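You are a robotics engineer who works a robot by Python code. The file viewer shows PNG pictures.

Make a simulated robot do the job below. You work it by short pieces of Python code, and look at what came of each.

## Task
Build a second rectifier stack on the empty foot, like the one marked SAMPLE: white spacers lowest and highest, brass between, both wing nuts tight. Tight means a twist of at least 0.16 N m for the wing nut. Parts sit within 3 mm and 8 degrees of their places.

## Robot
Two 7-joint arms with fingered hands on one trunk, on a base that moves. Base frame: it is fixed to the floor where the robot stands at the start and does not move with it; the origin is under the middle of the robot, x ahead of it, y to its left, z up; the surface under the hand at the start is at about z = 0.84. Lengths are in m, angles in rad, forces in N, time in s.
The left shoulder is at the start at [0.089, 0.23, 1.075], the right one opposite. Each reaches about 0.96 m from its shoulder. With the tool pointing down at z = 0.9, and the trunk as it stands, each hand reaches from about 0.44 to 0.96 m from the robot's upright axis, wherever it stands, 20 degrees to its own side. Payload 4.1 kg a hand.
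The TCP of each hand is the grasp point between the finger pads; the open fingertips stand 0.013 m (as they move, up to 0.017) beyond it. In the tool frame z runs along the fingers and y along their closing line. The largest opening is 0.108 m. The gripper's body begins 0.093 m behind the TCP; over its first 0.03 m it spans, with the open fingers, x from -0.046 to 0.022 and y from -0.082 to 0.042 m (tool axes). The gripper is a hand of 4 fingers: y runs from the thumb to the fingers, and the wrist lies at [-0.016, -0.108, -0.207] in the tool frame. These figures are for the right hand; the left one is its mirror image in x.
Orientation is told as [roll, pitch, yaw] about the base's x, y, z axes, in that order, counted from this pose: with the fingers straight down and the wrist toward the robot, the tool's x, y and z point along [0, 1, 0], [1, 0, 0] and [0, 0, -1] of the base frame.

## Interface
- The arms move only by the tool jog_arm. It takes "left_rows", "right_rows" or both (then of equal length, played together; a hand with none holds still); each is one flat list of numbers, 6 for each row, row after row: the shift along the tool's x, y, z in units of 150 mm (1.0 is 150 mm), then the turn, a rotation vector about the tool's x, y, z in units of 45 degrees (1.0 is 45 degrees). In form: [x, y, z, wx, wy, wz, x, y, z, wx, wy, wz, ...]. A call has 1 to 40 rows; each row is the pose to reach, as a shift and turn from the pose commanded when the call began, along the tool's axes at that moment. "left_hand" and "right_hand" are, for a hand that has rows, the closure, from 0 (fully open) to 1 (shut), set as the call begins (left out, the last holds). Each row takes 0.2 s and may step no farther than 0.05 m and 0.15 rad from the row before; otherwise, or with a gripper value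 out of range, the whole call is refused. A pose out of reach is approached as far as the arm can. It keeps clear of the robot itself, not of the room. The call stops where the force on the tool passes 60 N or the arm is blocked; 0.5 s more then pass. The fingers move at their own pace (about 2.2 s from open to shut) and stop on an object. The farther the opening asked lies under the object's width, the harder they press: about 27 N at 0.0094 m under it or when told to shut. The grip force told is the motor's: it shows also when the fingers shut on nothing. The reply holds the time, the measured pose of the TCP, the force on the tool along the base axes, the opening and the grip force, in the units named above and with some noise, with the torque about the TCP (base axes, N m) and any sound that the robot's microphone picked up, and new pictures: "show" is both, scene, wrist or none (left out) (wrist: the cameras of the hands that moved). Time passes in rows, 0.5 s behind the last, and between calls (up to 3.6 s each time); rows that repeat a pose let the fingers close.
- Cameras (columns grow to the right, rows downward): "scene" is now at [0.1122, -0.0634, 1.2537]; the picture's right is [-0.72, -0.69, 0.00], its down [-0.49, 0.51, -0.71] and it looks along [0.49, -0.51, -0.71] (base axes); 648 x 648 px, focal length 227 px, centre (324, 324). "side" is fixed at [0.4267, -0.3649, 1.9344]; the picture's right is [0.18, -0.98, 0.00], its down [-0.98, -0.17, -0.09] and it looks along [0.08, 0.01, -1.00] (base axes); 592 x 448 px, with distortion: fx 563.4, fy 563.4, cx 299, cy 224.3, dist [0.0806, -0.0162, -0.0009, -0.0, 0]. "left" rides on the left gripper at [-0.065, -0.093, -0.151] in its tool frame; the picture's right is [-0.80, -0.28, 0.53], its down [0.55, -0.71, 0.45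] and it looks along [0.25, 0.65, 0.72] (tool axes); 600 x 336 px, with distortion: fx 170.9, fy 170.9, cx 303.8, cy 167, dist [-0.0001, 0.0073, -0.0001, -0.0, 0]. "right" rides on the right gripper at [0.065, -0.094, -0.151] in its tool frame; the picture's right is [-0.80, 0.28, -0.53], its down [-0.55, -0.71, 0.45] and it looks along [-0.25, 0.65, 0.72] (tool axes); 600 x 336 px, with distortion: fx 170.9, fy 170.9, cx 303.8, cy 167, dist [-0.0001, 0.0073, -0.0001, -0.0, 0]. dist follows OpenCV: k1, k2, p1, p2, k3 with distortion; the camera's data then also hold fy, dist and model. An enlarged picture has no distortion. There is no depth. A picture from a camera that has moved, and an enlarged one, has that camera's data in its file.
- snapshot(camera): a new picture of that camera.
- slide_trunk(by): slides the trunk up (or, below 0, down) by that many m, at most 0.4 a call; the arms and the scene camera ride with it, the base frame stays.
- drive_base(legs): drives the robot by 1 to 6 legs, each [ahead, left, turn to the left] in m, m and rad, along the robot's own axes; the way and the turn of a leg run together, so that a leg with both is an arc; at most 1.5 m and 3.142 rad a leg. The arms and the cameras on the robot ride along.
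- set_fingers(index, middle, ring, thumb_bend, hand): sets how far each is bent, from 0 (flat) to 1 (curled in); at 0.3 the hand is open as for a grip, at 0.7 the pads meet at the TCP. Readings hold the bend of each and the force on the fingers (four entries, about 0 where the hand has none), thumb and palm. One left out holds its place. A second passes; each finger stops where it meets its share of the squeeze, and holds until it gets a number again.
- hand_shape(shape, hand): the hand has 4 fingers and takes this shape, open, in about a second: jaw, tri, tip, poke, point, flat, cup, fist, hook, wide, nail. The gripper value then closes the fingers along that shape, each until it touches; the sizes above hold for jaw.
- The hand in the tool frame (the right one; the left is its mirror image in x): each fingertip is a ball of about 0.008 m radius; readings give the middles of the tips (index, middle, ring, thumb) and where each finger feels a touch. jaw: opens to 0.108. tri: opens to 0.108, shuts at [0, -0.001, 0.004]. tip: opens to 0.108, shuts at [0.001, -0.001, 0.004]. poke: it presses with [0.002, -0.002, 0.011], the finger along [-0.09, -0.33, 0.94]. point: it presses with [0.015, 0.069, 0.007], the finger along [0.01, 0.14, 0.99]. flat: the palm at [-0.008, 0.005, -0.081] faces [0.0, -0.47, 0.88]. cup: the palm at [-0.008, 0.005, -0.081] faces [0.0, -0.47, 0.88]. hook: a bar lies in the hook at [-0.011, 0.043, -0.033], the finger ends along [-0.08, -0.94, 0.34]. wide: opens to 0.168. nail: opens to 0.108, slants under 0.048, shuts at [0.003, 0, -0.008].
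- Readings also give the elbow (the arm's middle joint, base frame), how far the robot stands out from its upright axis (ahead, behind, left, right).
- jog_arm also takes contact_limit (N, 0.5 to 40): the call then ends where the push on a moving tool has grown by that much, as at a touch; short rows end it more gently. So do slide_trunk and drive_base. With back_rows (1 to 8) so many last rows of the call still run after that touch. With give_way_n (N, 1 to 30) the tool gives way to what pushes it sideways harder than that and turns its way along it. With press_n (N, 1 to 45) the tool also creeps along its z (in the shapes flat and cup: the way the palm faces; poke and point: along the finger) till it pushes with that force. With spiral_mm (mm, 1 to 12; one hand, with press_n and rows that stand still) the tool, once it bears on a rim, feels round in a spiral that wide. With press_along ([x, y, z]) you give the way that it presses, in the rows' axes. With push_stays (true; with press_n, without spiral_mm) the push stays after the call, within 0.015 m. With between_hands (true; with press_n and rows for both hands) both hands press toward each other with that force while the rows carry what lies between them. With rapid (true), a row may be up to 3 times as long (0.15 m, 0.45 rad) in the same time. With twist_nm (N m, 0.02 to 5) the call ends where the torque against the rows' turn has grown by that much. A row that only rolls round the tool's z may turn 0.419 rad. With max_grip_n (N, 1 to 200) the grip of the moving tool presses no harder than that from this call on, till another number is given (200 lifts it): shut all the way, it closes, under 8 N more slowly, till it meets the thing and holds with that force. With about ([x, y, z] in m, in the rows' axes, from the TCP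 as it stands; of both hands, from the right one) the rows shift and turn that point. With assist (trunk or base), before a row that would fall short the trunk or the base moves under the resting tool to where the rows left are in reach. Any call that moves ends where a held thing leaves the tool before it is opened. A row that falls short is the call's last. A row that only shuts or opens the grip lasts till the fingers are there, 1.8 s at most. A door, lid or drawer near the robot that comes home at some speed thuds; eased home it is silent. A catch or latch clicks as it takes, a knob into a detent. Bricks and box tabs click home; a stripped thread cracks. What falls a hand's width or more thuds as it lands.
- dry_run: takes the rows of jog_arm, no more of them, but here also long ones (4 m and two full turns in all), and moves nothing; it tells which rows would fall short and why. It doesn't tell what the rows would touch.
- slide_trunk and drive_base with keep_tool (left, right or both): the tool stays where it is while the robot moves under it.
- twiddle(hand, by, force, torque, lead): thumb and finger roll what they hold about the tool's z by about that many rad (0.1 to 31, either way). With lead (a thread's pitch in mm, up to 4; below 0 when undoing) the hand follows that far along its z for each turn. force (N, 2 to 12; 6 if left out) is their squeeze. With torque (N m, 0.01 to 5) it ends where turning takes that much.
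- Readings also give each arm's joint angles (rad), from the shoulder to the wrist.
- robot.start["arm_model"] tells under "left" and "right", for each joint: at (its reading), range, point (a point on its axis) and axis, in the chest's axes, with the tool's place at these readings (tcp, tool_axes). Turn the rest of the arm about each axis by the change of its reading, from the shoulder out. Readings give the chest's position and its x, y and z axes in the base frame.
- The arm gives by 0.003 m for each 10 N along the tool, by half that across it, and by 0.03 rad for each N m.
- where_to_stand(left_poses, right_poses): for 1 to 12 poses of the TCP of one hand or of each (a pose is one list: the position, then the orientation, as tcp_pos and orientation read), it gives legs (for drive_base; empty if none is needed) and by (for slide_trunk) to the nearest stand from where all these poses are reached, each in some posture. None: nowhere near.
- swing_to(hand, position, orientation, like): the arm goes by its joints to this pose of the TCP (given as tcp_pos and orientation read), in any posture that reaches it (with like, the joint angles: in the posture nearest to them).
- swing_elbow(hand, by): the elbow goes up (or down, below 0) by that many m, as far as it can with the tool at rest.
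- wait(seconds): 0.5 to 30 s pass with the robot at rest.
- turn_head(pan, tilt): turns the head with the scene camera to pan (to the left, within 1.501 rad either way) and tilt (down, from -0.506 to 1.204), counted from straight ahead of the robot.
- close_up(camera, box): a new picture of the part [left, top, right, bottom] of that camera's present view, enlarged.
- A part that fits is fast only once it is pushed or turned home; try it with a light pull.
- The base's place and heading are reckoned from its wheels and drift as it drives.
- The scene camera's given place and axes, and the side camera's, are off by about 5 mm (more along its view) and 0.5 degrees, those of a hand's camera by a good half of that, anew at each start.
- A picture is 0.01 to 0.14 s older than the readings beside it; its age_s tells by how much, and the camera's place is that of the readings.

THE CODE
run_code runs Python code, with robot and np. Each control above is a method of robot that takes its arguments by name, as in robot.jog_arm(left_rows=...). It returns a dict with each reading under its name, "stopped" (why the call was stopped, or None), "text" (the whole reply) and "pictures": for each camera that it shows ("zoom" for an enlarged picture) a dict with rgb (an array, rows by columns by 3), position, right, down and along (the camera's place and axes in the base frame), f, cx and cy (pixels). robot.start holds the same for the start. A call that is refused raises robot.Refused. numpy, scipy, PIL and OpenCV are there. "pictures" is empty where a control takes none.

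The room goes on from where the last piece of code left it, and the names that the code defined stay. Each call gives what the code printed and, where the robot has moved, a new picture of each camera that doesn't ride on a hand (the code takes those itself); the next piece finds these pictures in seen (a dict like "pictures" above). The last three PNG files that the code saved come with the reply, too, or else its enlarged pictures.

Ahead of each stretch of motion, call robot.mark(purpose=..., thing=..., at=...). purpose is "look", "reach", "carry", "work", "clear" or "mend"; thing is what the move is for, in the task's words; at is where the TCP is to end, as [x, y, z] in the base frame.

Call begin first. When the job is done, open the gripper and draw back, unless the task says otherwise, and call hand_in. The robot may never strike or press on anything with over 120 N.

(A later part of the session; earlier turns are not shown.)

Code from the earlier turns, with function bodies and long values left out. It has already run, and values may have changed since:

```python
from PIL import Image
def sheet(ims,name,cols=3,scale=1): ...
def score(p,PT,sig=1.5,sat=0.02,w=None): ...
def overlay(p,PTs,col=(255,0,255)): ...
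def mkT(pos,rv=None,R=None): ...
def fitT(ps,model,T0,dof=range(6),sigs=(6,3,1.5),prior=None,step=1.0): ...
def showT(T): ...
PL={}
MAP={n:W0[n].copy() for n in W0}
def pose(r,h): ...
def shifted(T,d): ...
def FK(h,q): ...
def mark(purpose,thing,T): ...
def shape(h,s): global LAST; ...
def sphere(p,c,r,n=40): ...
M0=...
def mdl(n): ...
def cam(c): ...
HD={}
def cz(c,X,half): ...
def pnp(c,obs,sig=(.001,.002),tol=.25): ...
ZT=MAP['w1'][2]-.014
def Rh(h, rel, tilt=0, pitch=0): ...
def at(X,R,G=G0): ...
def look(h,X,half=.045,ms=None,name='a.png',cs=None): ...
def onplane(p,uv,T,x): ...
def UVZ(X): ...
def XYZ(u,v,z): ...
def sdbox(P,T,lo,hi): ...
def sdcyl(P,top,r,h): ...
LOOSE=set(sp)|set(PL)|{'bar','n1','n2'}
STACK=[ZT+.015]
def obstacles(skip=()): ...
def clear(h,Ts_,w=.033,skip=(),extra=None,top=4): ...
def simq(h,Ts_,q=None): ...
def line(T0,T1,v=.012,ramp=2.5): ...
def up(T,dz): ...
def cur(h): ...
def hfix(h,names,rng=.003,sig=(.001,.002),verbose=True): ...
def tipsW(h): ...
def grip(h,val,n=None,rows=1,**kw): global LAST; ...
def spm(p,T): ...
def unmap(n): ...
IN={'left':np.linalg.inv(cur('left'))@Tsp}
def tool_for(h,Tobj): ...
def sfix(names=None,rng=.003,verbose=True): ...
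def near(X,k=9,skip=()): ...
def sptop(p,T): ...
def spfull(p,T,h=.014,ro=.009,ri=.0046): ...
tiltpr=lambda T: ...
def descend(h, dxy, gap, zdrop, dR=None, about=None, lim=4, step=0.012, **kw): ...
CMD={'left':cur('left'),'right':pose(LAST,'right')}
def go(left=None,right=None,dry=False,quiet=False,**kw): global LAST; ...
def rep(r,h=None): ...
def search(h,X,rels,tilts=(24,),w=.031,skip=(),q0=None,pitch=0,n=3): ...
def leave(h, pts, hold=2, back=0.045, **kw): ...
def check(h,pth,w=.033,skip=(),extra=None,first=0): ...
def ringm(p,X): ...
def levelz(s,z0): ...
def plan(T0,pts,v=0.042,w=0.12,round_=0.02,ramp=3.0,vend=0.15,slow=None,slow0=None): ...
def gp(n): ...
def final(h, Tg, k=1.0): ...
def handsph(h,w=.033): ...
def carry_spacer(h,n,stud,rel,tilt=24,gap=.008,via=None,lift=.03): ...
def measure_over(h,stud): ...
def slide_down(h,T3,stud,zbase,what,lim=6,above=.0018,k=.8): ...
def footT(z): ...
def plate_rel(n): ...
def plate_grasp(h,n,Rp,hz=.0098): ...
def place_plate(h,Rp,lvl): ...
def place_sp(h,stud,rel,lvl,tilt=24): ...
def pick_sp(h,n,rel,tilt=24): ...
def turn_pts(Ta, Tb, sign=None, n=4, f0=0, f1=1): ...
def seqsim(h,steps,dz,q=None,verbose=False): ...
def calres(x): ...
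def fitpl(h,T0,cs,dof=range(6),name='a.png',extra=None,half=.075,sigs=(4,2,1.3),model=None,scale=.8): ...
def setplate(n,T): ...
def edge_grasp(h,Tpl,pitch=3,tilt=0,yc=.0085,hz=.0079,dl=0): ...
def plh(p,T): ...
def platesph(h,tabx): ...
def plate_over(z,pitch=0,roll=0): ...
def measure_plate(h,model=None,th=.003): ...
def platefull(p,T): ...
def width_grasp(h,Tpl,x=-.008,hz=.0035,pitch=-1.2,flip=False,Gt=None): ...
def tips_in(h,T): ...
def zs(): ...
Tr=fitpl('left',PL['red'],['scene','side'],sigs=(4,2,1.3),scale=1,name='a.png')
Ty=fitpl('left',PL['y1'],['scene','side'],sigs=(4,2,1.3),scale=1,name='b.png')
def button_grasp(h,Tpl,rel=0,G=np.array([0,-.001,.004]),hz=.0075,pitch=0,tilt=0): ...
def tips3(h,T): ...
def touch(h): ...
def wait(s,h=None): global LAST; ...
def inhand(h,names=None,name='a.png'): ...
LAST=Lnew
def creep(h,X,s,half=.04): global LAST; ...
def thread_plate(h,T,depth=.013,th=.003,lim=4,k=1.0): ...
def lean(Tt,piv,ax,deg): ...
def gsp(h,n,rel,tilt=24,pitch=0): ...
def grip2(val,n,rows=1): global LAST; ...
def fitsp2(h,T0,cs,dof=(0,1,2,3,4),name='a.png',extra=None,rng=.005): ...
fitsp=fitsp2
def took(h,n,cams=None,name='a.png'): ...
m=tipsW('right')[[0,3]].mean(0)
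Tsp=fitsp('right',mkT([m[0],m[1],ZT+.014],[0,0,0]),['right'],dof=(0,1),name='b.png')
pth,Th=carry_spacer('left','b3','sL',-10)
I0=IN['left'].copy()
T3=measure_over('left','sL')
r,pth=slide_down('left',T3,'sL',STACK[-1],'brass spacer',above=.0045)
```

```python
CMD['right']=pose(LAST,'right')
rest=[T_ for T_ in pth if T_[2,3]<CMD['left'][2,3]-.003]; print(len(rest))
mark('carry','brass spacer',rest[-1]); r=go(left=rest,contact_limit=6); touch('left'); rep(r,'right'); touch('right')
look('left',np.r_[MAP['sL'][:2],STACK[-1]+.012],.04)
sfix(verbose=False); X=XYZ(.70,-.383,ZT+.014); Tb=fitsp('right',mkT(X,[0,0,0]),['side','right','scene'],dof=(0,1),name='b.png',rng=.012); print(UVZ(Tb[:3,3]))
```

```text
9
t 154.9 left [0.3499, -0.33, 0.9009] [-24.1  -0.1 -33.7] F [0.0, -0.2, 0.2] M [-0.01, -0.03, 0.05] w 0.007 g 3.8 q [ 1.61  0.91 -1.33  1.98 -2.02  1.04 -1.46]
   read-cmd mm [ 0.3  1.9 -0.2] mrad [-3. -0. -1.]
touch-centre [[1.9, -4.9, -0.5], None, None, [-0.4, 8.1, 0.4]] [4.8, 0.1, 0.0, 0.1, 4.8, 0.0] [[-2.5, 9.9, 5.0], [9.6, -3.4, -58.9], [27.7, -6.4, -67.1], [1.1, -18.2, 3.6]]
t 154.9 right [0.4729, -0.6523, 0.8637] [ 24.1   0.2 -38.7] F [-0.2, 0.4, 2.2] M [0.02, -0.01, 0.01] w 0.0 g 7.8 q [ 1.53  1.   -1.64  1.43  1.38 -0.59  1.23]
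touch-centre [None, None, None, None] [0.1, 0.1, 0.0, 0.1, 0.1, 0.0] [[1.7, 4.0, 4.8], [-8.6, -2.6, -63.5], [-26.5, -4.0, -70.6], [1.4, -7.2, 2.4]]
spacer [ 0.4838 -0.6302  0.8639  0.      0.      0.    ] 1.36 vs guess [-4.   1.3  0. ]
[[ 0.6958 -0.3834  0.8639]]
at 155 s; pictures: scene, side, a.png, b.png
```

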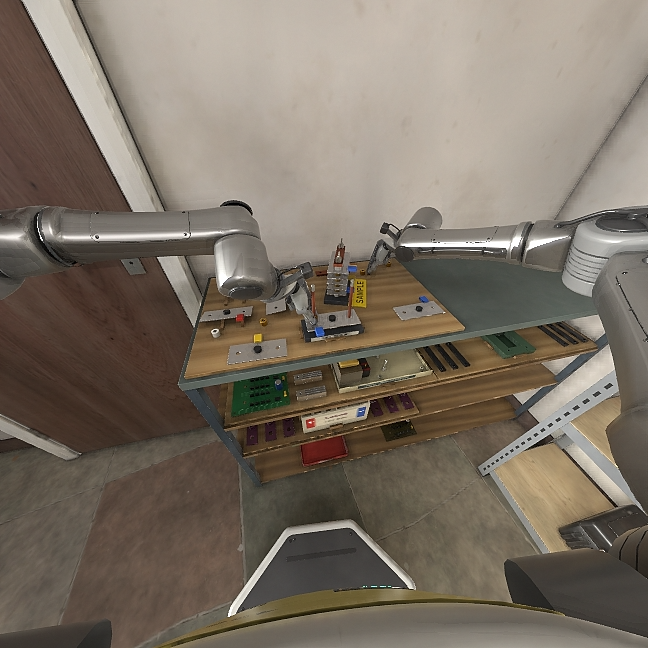

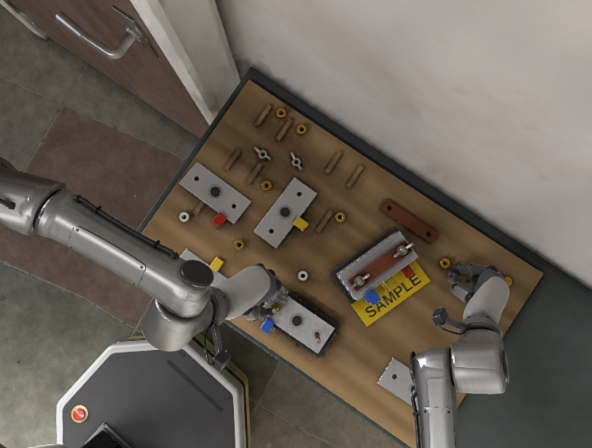

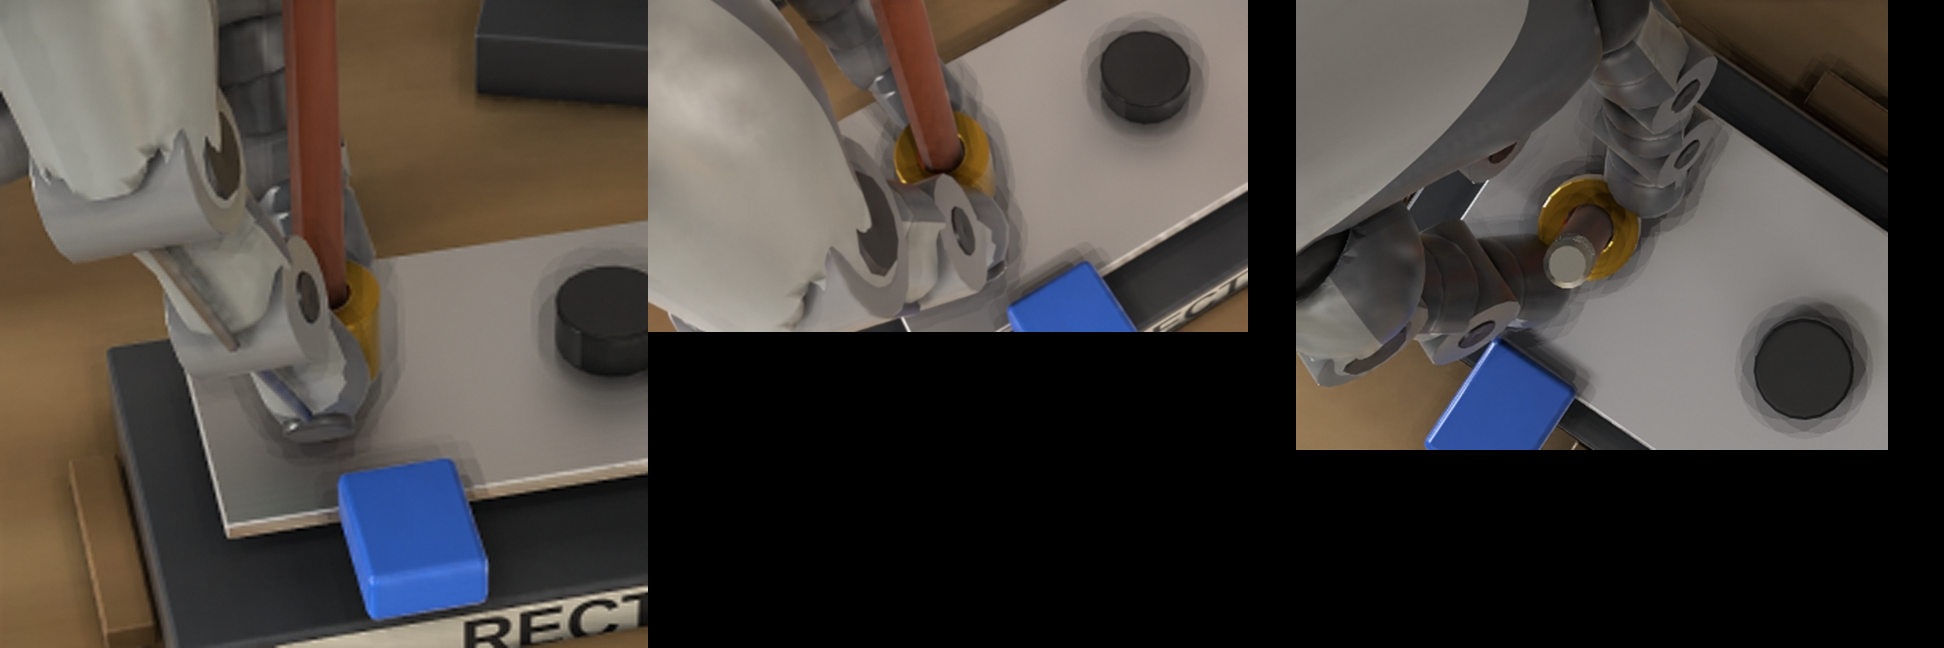

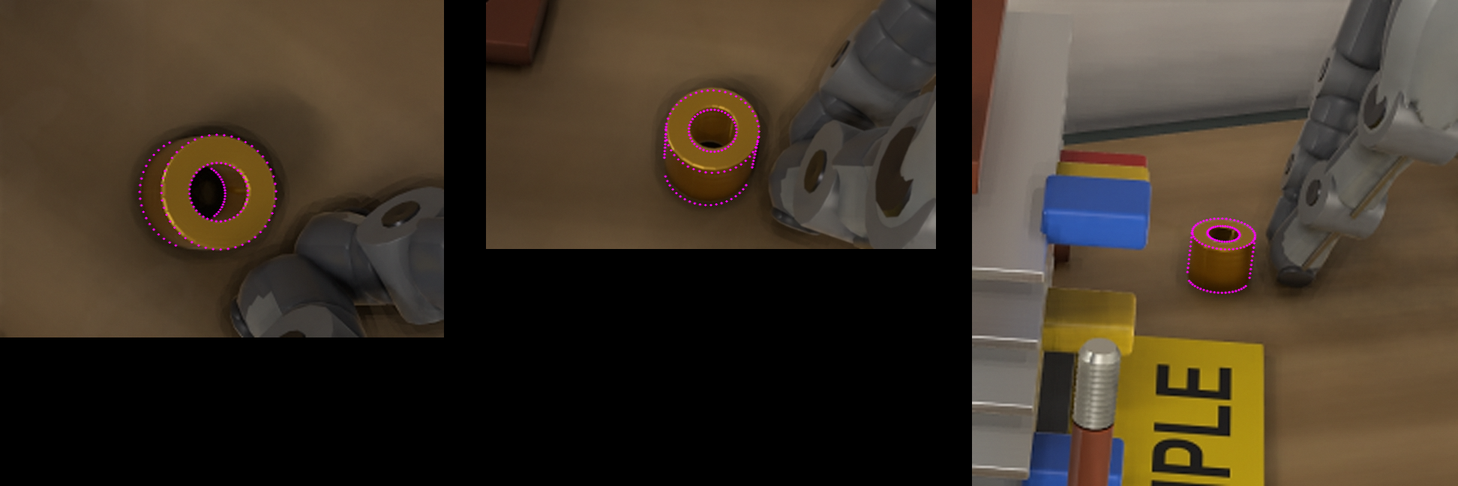

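```python
Tb=fitsp('right',mkT(Tb[:3,3],[0,0,0]),['side','scene'],dof=(0,1),name='b.png',rng=.002); MAP['b7']=Tb[:3,3].copy(); LOOSE.add('b7')
def hfix1(h,n):
    # hand pose from one standing spacer seen by the hand camera (sideways shift only)
    HD.pop(h,None); T=fitsp(h,mkT(MAP[n],[0,0,0]),[h],dof=(0,1),name='c.png',rng=.004); d=MAP[n]-T[:3,3]
    C=pose(LAST,h)@M0[h]; HD[h]=np.linalg.inv(C)@shifted(C,d); print(h,'true-read mm',np.round(d*1e3,1))
def gp(n): return np.r_[MAP[n][:2],ZT+.0118]
hfix1('right','b7'); print(np.round((cur('right')-CMD['right'])[:3,3]*1e3,1))
TgR=gsp('right','b7',-15); GR=final('right',TgR,1); GR[2,3]=CMD['right'][2,3]+.0008; print(np.round((GR-CMD['right'])[:3,3]*1e3,1))
def hands_gap(pL,pR,wL=.033,wR=.033):
    n=max(len(pL),len(pR)); SL=handsph('left',wL); SR=handsph('right',wR); out=[]
    qL=np.array(LAST['left_joint angles']); qR=np.array(LAST['right_joint angles'])
    for i in range(n):
        A=pL[min(i,len(pL)-1)];B=pR[min(i,len(pR)-1)]; Ps=[]
        qL=simq('left',[A],qL)[0]; qR=simq('right',[B],qR)[0]
        for hh,S,T_,q in(('left',SL,A,qL),('right',SR,B,qR)):
            J=FK(hh,q)[1]; arm=np.array([np.r_[J[3]+t*(J[5]-J[3]),.05] for t in np.linspace(0,1,10)])
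            Ps.append(np.vstack([np.c_[S[:,:3]@T_[:3,:3].T+T_[:3,3],S[:,3]],arm]))
        D=np.linalg.norm(Ps[0][:,None,:3]-Ps[1][None,:,:3],axis=2)-Ps[0][:,None,3]-Ps[1][None,:,3]; out.append(D.min())
    return round(min(out)*1e3),int(np.argmin(out))
GB={'right':np.array([-.0003,0,.0042]),'left':np.array([.0003,0,.0042])}
def bgrasp(h,Tpl,rel,hz=.0087): return button_grasp(h,Tpl,rel,GB[h],hz)
setplate('y1',Ty); setplate('red',Tr)
for rel in(0,-15,-25,-35):
    Tg=bgrasp('left',PL['y1'],rel); Tp=bgrasp('left',plate_over(.898),rel,.014)
    print(rel,clear('left',[Tg],.02,['y1'],top=3),clear('left',[up(Tg,.05)],.108,top=2),simq('left',plan(up(CMD['left'],.1),[up(Tg,.1),Tg]))[1])
    print('    place',[ (tl,clear('left',[lean(up(Tp,z),Tp[:3,3]+[0,0,z],Tp[:3,1],tl) for z in np.arange(0,.1,.01)],.012,['stack'],top=1)[0],simq('left',[up(lean(Tp,Tp[:3,3],Tp[:3,1],tl),z) for z in (.1,0)])[1][40:]) for tl in(0,-15,15)])
```

```text
spacer [ 0.4837 -0.6302  0.8639  0.      0.      0.    ] 1.56 vs guess [-0.1  0.   0. ]
spacer [ 0.4843 -0.6305  0.8639  0.      0.      0.    ] 1.63 vs guess [ 0.6 -0.4  0. ]
right true-read mm [-0.6  0.4  0. ]
[-0.5  0.7 -0.2]
[10.7 20.   0.8]
0 [('table', (4.9, 0)), ('b4', (18.5, 0)), ('red', (36.4, 0))] [('b4', (35.4, 0)), ('ribs', (47.2, 0))] q [ 1.73  0.49 -1.57  0.92 -1.6   1.83 -0.78] margin 0.06(j6) err 0.0000 dq 0.23 elb [0.39 0.12 1.13]
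    place [(0, ('sL', (3.3, 0)), '1.45] margin 0.46(j6) err 0.0000 dq 0.51 elb [0.37 0.13 1.2 ]'), (-15, ('sL', (-6.6, 0)), '1.29] margin 0.62(j6) err 0.0000 dq 0.35 elb [0.38 0.18 1.18]'), (15, ('sR', (9.0, 0)), '1.6 ] margin 0.31(j6) err 0.0000 dq 0.66 elb [0.36 0.07 1.21]')]
-15 [('table', (5.1, 0)), ('b4', (16.3, 0)), ('red', (41.2, 0))] [('b4', (34.5, 0)), ('table', (48.7, 0))] q [ 1.73  0.56 -1.56  1.08 -1.68  1.73 -0.92] margin 0.17(j6) err 0.0000 dq 0.23 elb [0.39 0.14 1.14]
    place [(0, ('sL', (4.8, 0)), '1.68] margin 0.62(j6) err 0.0000 dq 0.37 elb [0.38 0.16 1.2 ]'), (-15, ('sL', (-8.3, 0)), '1.59] margin 0.68(j4) err 0.0000 dq 0.29 elb [0.38 0.21 1.17]'), (15, ('sR', (6.4, 0)), '1.78] margin 0.46(j6) err 0.0000 dq 0.51 elb [0.37 0.1  1.22]')]
-25 [('table', (5.3, 0)), ('b4', (16.6, 0)), ('red', (45.4, 0))] [('b4', (35.2, 0)), ('table', (49.4, 0))] q [ 1.73  0.6  -1.56  1.18 -1.73  1.66 -1.01] margin 0.25(j6) err 0.0000 dq 0.23 elb [0.39 0.16 1.15]
    place [(0, ('sL', (5.5, 0)), '1.85] margin 0.72(j6) err 0.0000 dq 0.54 elb [0.38 0.17 1.2 ]'), (-15, ('sL', (-1.6, 0)), '1.82] margin 0.71(j4) err 0.0000 dq 0.50 elb [0.38 0.23 1.16]'), (15, ('sR', (0.2, 0)), '1.9 ] margin 0.56(j6) err 0.0000 dq 0.60 elb [0.37 0.12 1.22]')]
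-35 [('table', (5.6, 0)), ('b4', (18.4, 0)), ('red', (46.4, 0))] [('b4', (37.1, 0)), ('n1', (49.7, 0))] q [ 1.73  0.65 -1.55  1.27 -1.79  1.58 -1.11] margin 0.33(j6) err 0.0000 dq 0.23 elb [0.39 0.18 1.15]
    place [(0, ('sL', (8.0, 0)), '2.06] margin 0.75(j4) err 0.0000 dq 0.74 elb [0.38 0.19 1.19]'), (-15, ('sL', (-4.2, 0)), '2.1 ] margin 0.75(j4) err 0.0000 dq 0.75 elb [0.38 0.24 1.15]'), (15, ('sR', (-6.6, 0)), '2.05] margin 0.66(j6) err 0.0000 dq 0.75 elb [0.37 0.14 1.21]')]
at 155 s; pictures: b.png, c.png
```

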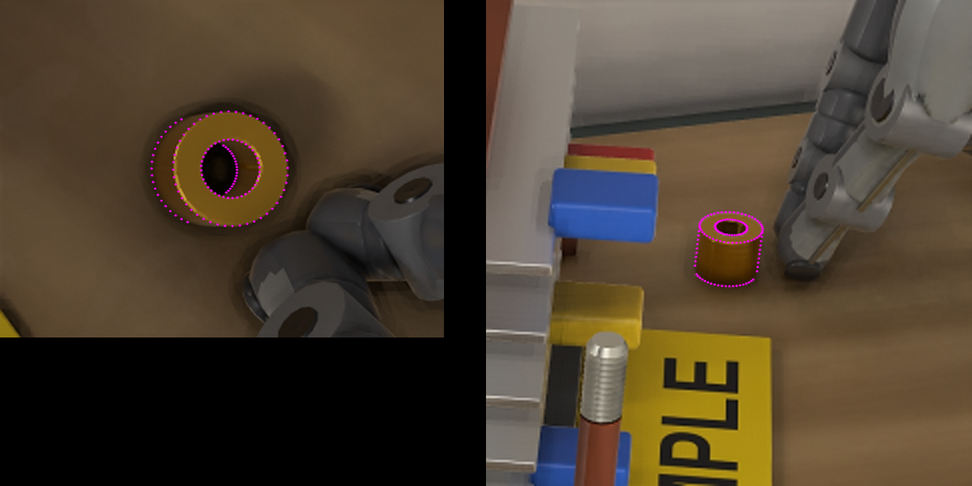

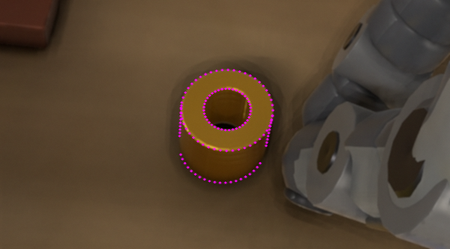

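```python
TgY=bgrasp('left',PL['y1'],-28); HY=shifted(TgY,PL['y1'][:3,2]*.05)
T0=CMD['left']; a=shifted(T0,-T0[:3,2]*.045); b=mkT(XYZ(.51,-.10,.975),R=turn_pts(a,HY,n=2)[0][:3,:3])
pL=leave('left',[b,up(HY,.03),HY],hold=2,v=.035,w=.11,round_=.025,slow=(.015,.015)); check('left',pL,w=.033,skip=['stack'])
pR=[CMD['right'].copy()]*1+[up(CMD['right'],.001)]*2+plan(up(CMD['right'],.001),[up(GR,.002),GR],v=.005,round_=0); check('right',pR,w=.033,skip=['b7'])
Tpl=mkT(MAP['sR']+[0,0,.014+.008]-Rh('right',15,24)@np.array([0,0,.002]),R=Rh('right',15,24))
print(hands_gap(pL,pR), hands_gap([HY],[up(GR,.1),up(Tpl,.03),Tpl,up(Tpl,-.11)],.108))
```

```text
left 19 q [ 1.77  0.65 -1.49  1.21 -1.75  1.71 -1.09] margin 0.28(j6) err 0.0000 dq 0.11 elb [0.38 0.18 1.17]
    [('sL', (9.4, 0)), ('foot', (23.8, 0)), ('table', (38.8, 0)), ('w3', (42.2, 0)), ('y1', (43.8, 36))]
right 11 q [ 1.54  0.98 -1.64  1.46  1.32 -0.6   1.3 ] margin 0.92(j3) err 0.0000 dq 0.01 elb [ 0.24 -0.56  1.11]
    [('table', (1.6, 0)), ('b8', (32.2, 0)), ('sample', (38.8, 18)), ('bar', (39.0, 20)), ('wall', (67.9, 18))]
(168, 18) (90, 1)
at 155 s; pictures: none, as the robot has not moved
```

```python
mark('mend','brass spacer',GR); r=go(left=pL,right=pR,left_hand=.72,right_hand=.70)
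r=shape('left','tri')
sfix(verbose=False); Image.fromarray(levelz('sL',STACK[-1]+.014)).save('b.png')
hfix1('right','b7'); touch('right'); m=tipsW('right')[[0,3]]; print('spacer - mid tips in tool',np.round(cur('right')[:3,:3].T@(np.r_[MAP['b7'][:2],m[:,2].mean()]-m.mean(0))*1e3,1),'ball z',np.round((m[:,2]-ZT)*1e3,1))
```

```text
t 161.6 left [0.5272, -0.3049, 0.92] [-4.6  7.6 35.2] F [-0.8, 0.7, 0.4] M [0.0, 0.02, -0.02] w 0.0311 g 0.1 q [ 1.77  0.66 -1.49  1.2  -1.75  1.71 -1.1 ]
   read-cmd mm [-1.2  0.6  0.2] mrad [ 1.  2. -1.]
t 161.6 right [0.4827, -0.6323, 0.8648] [ 24.1   0.2 -38.7] F [-0.3, -0.8, 3.2] M [0.01, 0.04, 0.01] w 0.0336 g 0.0 q [ 1.53  0.97 -1.63  1.44  1.32 -0.61  1.29]
   read-cmd mm [-0.8  0.3  0.1] mrad [ 3.  2. -2.]
left tri [0.31, 0.34, 0.95, 0.3] [[-0.0084, 0.0609, 0.0037], [0.0101, 0.0556, 0.0052], [0.0267, -0.0087, -0.0602], [0.0068, -0.0595, 0.002]] 0.1032
sL spacer top off mm [0.1 0.6 0.3] 1.37
spacer [ 0.4832 -0.6291  0.8639  0.      0.      0.    ] 1.63 vs guess [-0.6  1.   0. ]
right true-read mm [ 0.6 -1.   0. ]
touch-centre [None, None, None, [-6.4, -1.9, 8.5]] [0.0, 0.0, 0.0, 0.0, 2.5, 0.1] [[0.2, 24.8, 4.1], [-9.1, -4.5, -50.4], [-27.3, -7.7, -60.4], [-1.9, -24.8, 3.5]]
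spacer - mid tips in tool [ 0.8 -1.2  0.4] ball z [10.3 10.3]
at 162 s; pictures: scene, side, b.png, c.png
```

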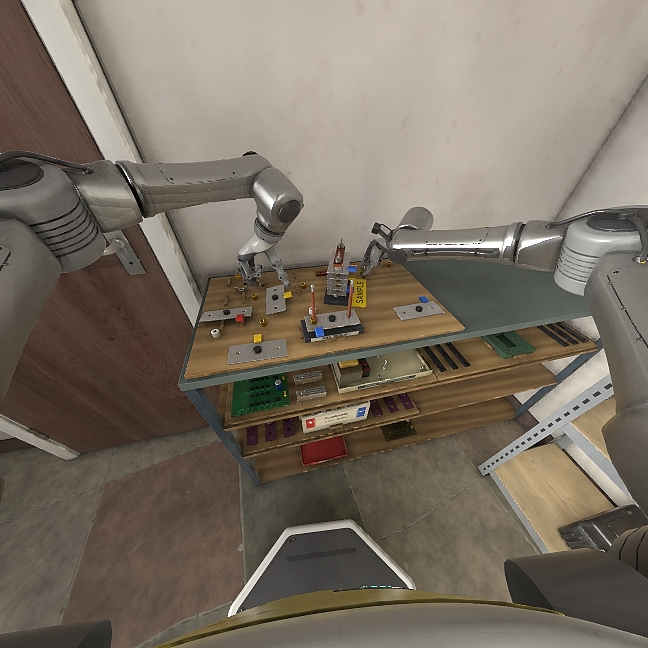

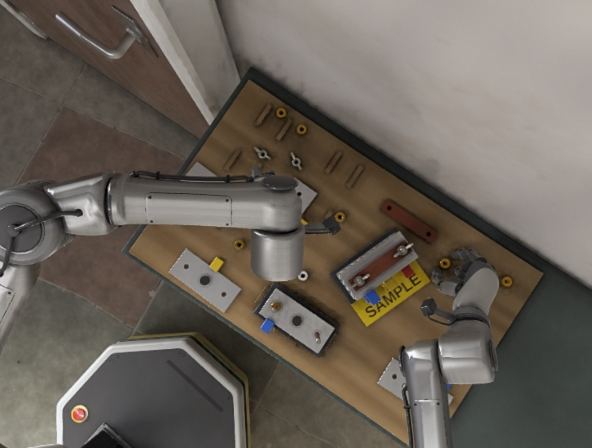

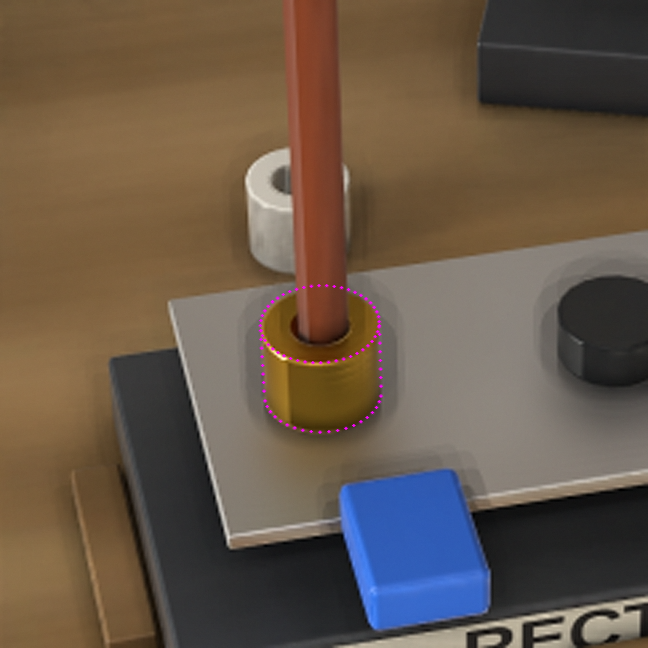

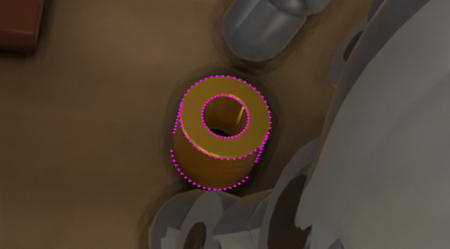

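```python
h='right'; Tn=up(shifted(CMD[h],CMD[h][:3,0]*.0005),.0008); mark('reach','brass spacer',Tn)
r=go(right=[Tn]*4,right_hand=1.,max_grip_n=6.5); touch(h)
def took(h,n,name='a.png'):
    HD.pop(h,None); m=tipsW(h)[[0,3]].mean(0)
    Tsp=fitsp(h,mkT([m[0],m[1],ZT+.014],[0,0,0]),[h],dof=(0,1),name=name); IN[h]=np.linalg.inv(cur(h))@Tsp
    off=cur(h)[:3,:3].T@(np.r_[Tsp[:2,3],m[2]]-m); print(showT(IN[h]),'off pinch line',np.round(off*1e3,1),'balls under top',np.round((ZT+.014-tipsW(h)[[0,3],2])*1e3,1)); return off
off=took(h,'b7')
if abs(off[0])<.002 and r['right_finger_force']>2.5:
    unmap('b7'); pth,Th=carry_spacer(h,'b7','sR',15,via=mkT(XYZ(.52,-.37,1.02),R=Rh(h,3,24))); print(hands_gap([CMD['left']],pth,.108))
```

```text
t 163.8 right [0.484, -0.6302, 0.8654] [ 24.1   0.1 -38.8] F [-0.9, -0.2, 0.3] M [-0.02, -0.01, 0.01] w 0.0121 g 6.7 q [ 1.53  0.97 -1.63  1.45  1.32 -0.61  1.3 ]
   read-cmd mm [ 0.2  2.  -0.3] mrad [ 3.  0. -4.]
touch-centre [[-2.6, -6.4, -1.7], None, None, [-1.4, 6.5, 2.0]] [2.3, 0.0, 0.0, 0.0, 2.7, 0.0] [[1.2, 14.4, 5.0], [-8.9, -3.9, -51.2], [-27.3, -7.7, -60.4], [0.0, -16.3, 3.4]]
spacer [ 0.4843 -0.6299  0.8639  0.      0.      0.    ] 1.14 vs guess [-0.3 -2.   0. ]
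[ -0.0002   0.       0.0016 160.7103 -14.7684  53.6523] off pinch line [-1.6  1.  -0.7] balls under top [2.6 1.6]
right 17 q [ 1.79  1.35 -1.49  2.23  1.61 -0.73  1.12] margin 0.28(j4) err 0.0000 dq 0.12 elb [ 0.13 -0.63  1.21]
    [('sR', (4.5, 26)), ('sample', (22.3, 1)), ('table', (68.5, 0)), ('bar', (73.3, 0)), ('sL', (76.0, 26))]
(92, 12)
at 164 s; pictures: scene, side, a.png
```

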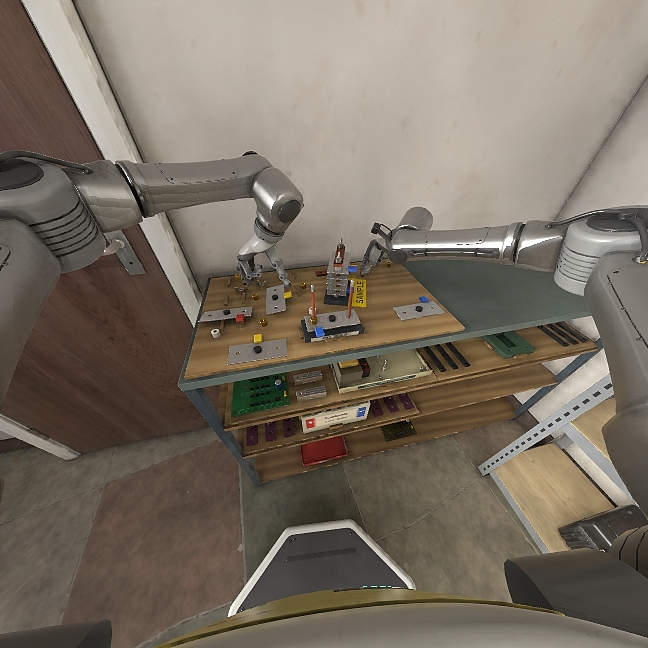

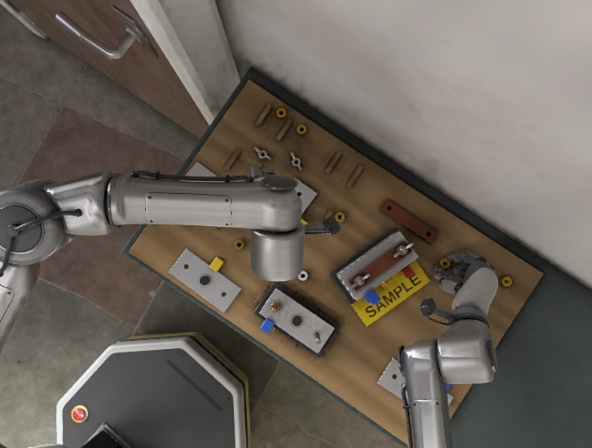

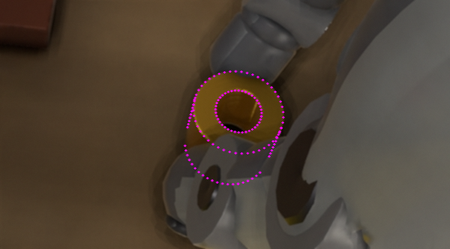

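```python
I0=IN[h].copy(); mark('carry','brass spacer',Th); r=go(right=pth); touch(h); T3=measure_over(h,'sR'); print(showT(I0),showT(IN[h]))
```

```text
t 167.5 right [0.3105, -0.4129, 1.009] [23.8  0.1 -8.6] F [-0.6, 0.4, -0.9] M [-0.01, 0.0, 0.0] w 0.0108 g 3.6 q [ 1.78  1.34 -1.48  2.22  1.6  -0.74  1.12]
   read-cmd mm [ 0.4  1.3 -2.7] mrad [-3.  2.  1.]
touch-centre [[-2.1, -6.8, -1.3], None, None, [1.2, 7.5, 0.3]] [3.0, 0.0, 0.1, 0.1, 3.0, 0.0] [[1.8, 13.9, 5.2], [-8.7, -3.2, -58.6], [-27.2, -6.0, -66.6], [-0.3, -16.5, 3.5]]
right true-read mm [0.6 0.4 0.4] rot mrad [ 1.8 -3.3 -1.2] ['sL', 'w3', 'hbl2b', 'hy2a', 'dbl2', 'hy1a', 'b6', 'b5', 'dy2']
true-cmd [ 1.   1.7 -2.3] [0.0018, 0.0139, 0.0052] [-0.0003, -0.0165, 0.0035]
spacer [ 0.3104 -0.4121  1.0091  0.6719  0.9821 30.4524] 1.2 vs guess [-0.8 -0.1  1.2]
bore bottom - stud mm [-0.1  1.7  6.9]
[ -0.0002   0.       0.0016 160.7103 -14.7684  53.6523] [  0.0001  -0.0007   0.0004 161.4599 -15.6264  53.9531]
at 168 s; pictures: scene, side, a.png
```

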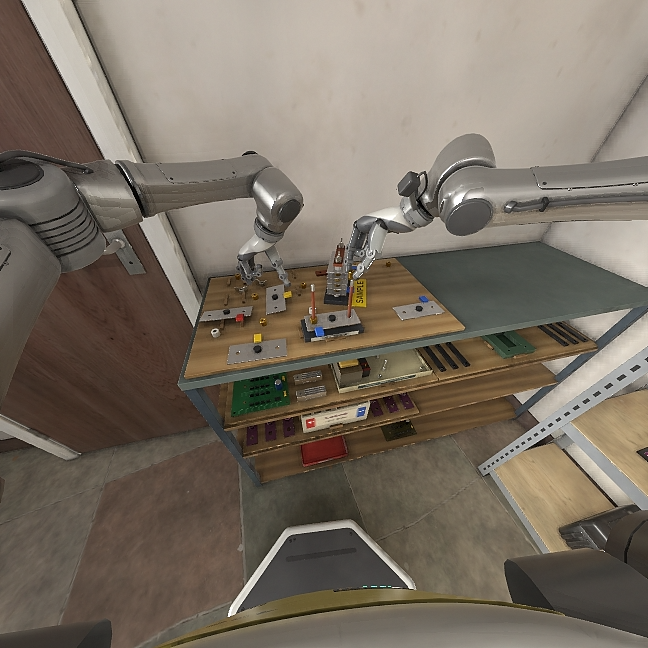

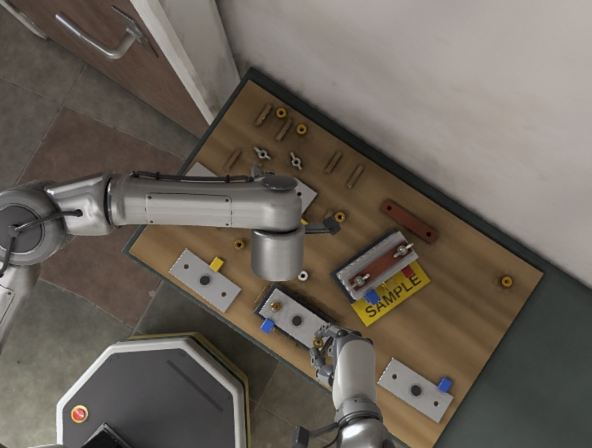

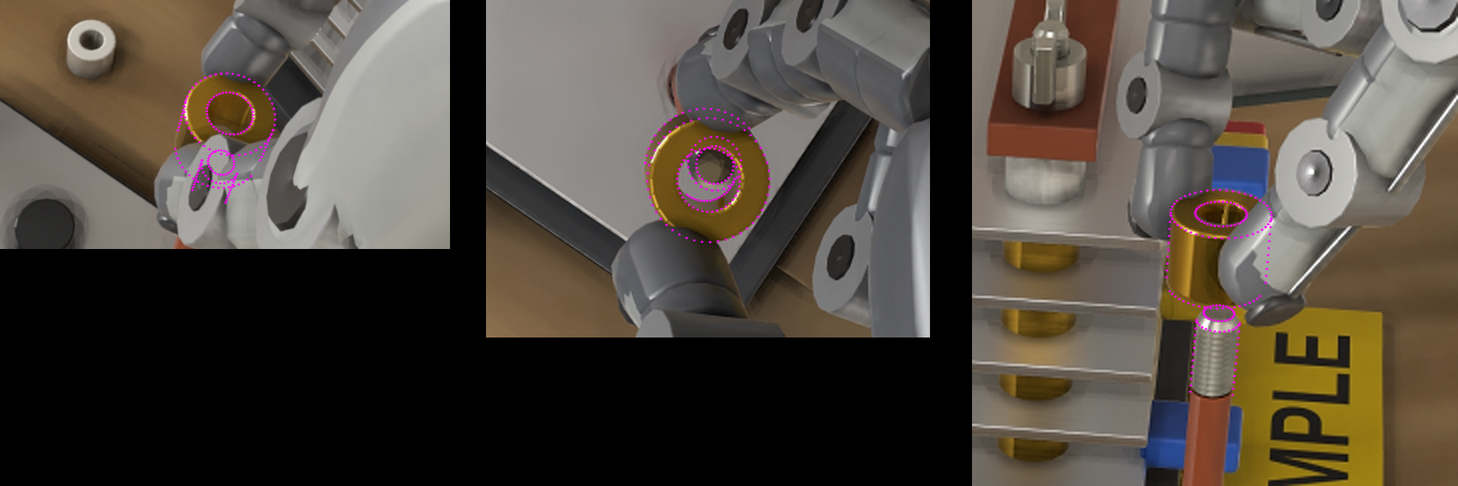

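```python
r,pth=slide_down(h,T3,'sR',STACK[-1],'brass spacer',above=.003); touch(h)
look(h,np.r_[MAP['sR'][:2],STACK[-1]+.012],.04)
TgR=gsp('right','b8',-20); HR=up(TgR,.03); T0=CMD[h]; a=shifted(T0,-T0[:3,2]*.045)
b=mkT(XYZ(.50,-.39,.965),R=turn_pts(a,HR,n=3)[0][:3,:3])
pR=leave(h,[b,up(HR,.035),HR],hold=2,v=.04,w=.11,round_=.03,slow=(.015,.015)); check(h,pR,w=.033,skip=['stack'])
hfix('left',near(PL['y1'][:3,3],12),.003); print(np.round((cur('left')-CMD['left'])[:3,3]*1e3,1))
HY2=final('left',shifted(TgY,PL['y1'][:3,2]*.014),1); pL=line(CMD['left'],HY2,.003); print(len(pL),len(pR))
```

```text
t 172.9 right [0.3104, -0.4146, 0.8999] [24.   0.1 -8.5] F [0.1, 0.2, -0.1] M [0.04, -0.02, 0.0] w 0.0113 g 3.1 q [ 1.56  1.3  -1.57  2.27  1.2  -0.62  1.29]
   read-cmd mm [ 0.2  1.  -0.6] mrad [0. 1. 2.]
touch-centre [[-1.8, -5.7, 0.1], None, None, [1.1, 8.1, 0.5]] [3.4, 0.1, 0.0, 0.0, 2.9, 0.0] [[1.3, 14.1, 4.7], [-9.0, -3.8, -57.1], [-27.5, -6.3, -65.9], [-0.3, -16.5, 3.5]]
right 17 q [ 1.54  0.96 -1.58  1.1   1.68 -0.66  0.86] margin 0.24(j4) err 0.0000 dq 0.18 elb [ 0.25 -0.56  1.11]
    [('sR', (11.5, 0)), ('b8', (23.0, 32)), ('foot', (23.2, 0)), ('table', (33.0, 32)), ('sample', (34.2, 9))]
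left true-read mm [ 1.2 -1.1 -0.6] rot mrad [ 1.1  0.1 -1.4] ['dy1', 'hy1b', 'b4', 'b5', 'b6', 'b2', 'w1']
[ 0.1 -0.5 -0.6]
15 17
at 173 s; pictures: scene, side, a.png
```

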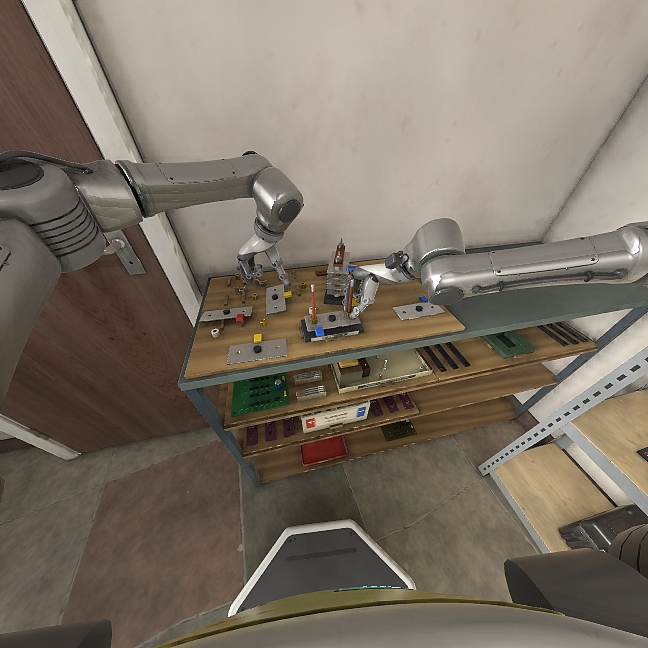

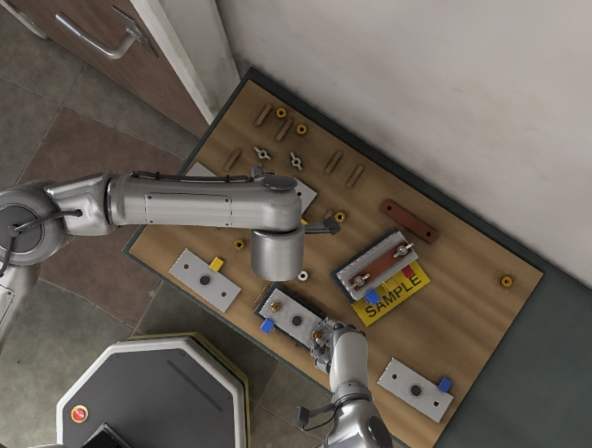

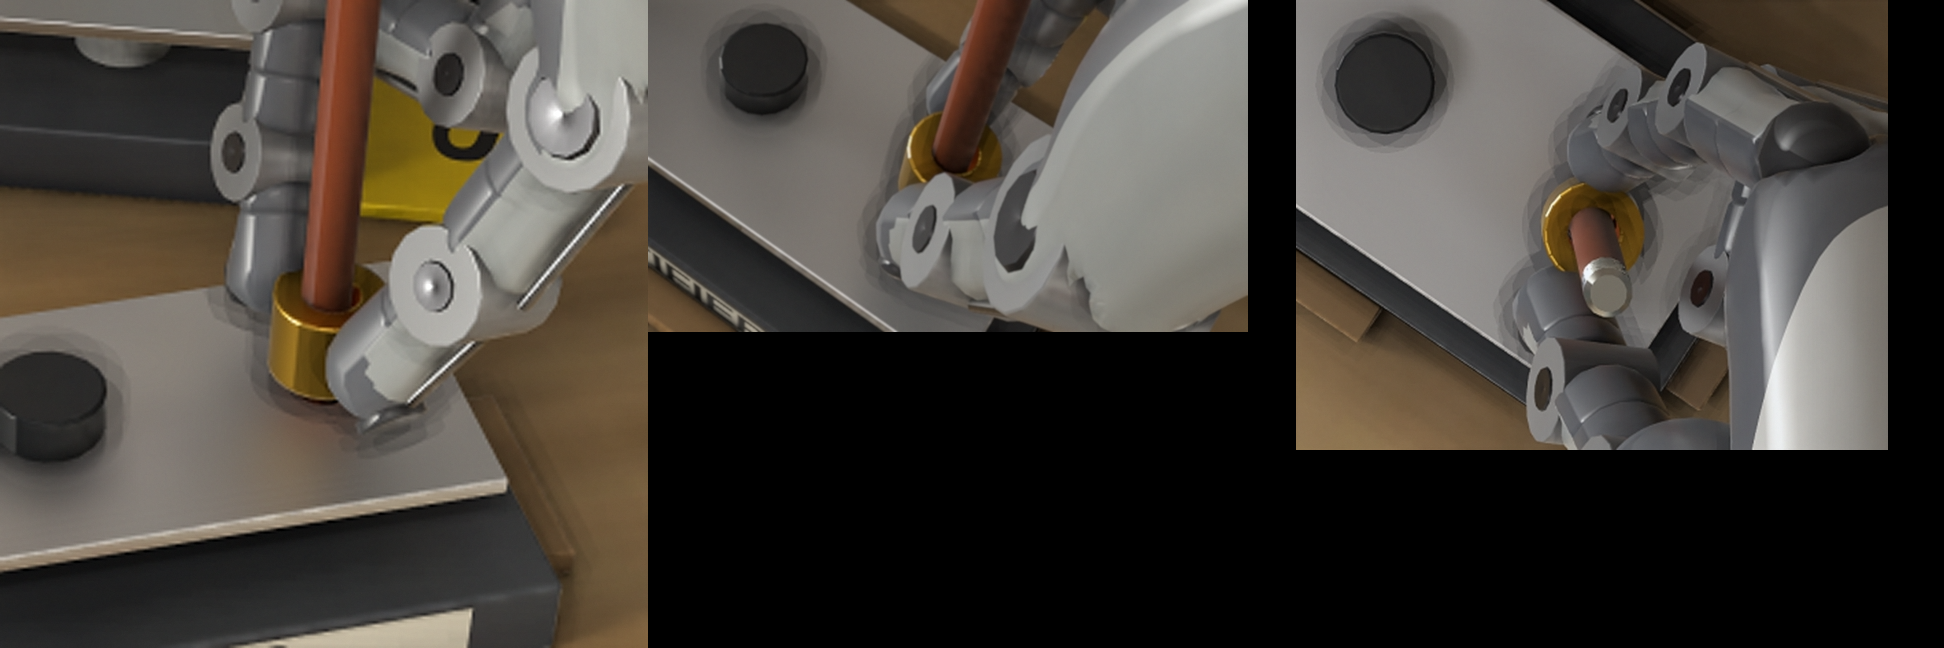

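```python
mark('reach','yellow plate',TgY); r=go(left=pL,right=pR,left_hand=.785,right_hand=.70)
h='left'; P=PL['y1']; sfix(verbose=False); Image.fromarray(levelz('sR',STACK[-1]+.014)).save('b.png')
hfix(h,near(P[:3,3],12),.003)
P=fitpl(h,P,['scene',h],sigs=(3,1.3),scale=1,model=platefull,name='c.png')
print(LAST['left_fingertips']); print(np.round(tips3(h,P)*1e3,1))
tw=tipsW(h); look(h,P[:3,3]+[0,0,.01],.04,ms=lambda p:[sphere(p,tw[i],.0077) for i in(0,1,3)]+[platefull(p,P)])
```

```text
t 179.1 left [0.5266, -0.309, 0.8836] [-4.6  7.6 35.2] F [0.6, -0.2, 0.2] M [0.01, -0.03, -0.01] w 0.0224 g 0.0 q [ 1.73  0.63 -1.51  1.21 -1.77  1.67 -1.06]
   read-cmd mm [ 0.5  1.1 -1.2] mrad [ 1.  2. -1.]
t 179.1 right [0.4699, -0.7504, 0.8932] [ 24.2   0.1 -43.6] F [0.0, 0.7, 0.3] M [0.0, -0.03, 0.0] w 0.0347 g 0.1 q [ 1.54  0.95 -1.59  1.09  1.68 -0.66  0.86]
   read-cmd mm [ 0.1 -0.4 -2.1] mrad [ 3. -1.  1.]
sR spacer top off mm [-0.6 -0.   0.3] 1.37
left true-read mm [-0.  -1.3 -0.2] rot mrad [ 1.  -4.8 -0.1] ['dy1', 'hy1a', 'hy1b', 'b5', 'b6', 'b2']
plate [  0.5245  -0.314    0.8577  -8.922   -0.5168 -26.3416] 1.58 vs guess [0.  0.2 0.1]
[[-0.0092, 0.0179, 0.0045], [0.008, 0.0198, 0.0039], [0.0267, -0.0087, -0.0602], [0.0015, -0.02, 0.003]]
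[[ 17.   11.7  21.6]
 [  2.7  21.4  22.3]
 [-10.3 -16.7  23. ]]
at 179 s; pictures: scene, side, b.png, c.png, a.png
```

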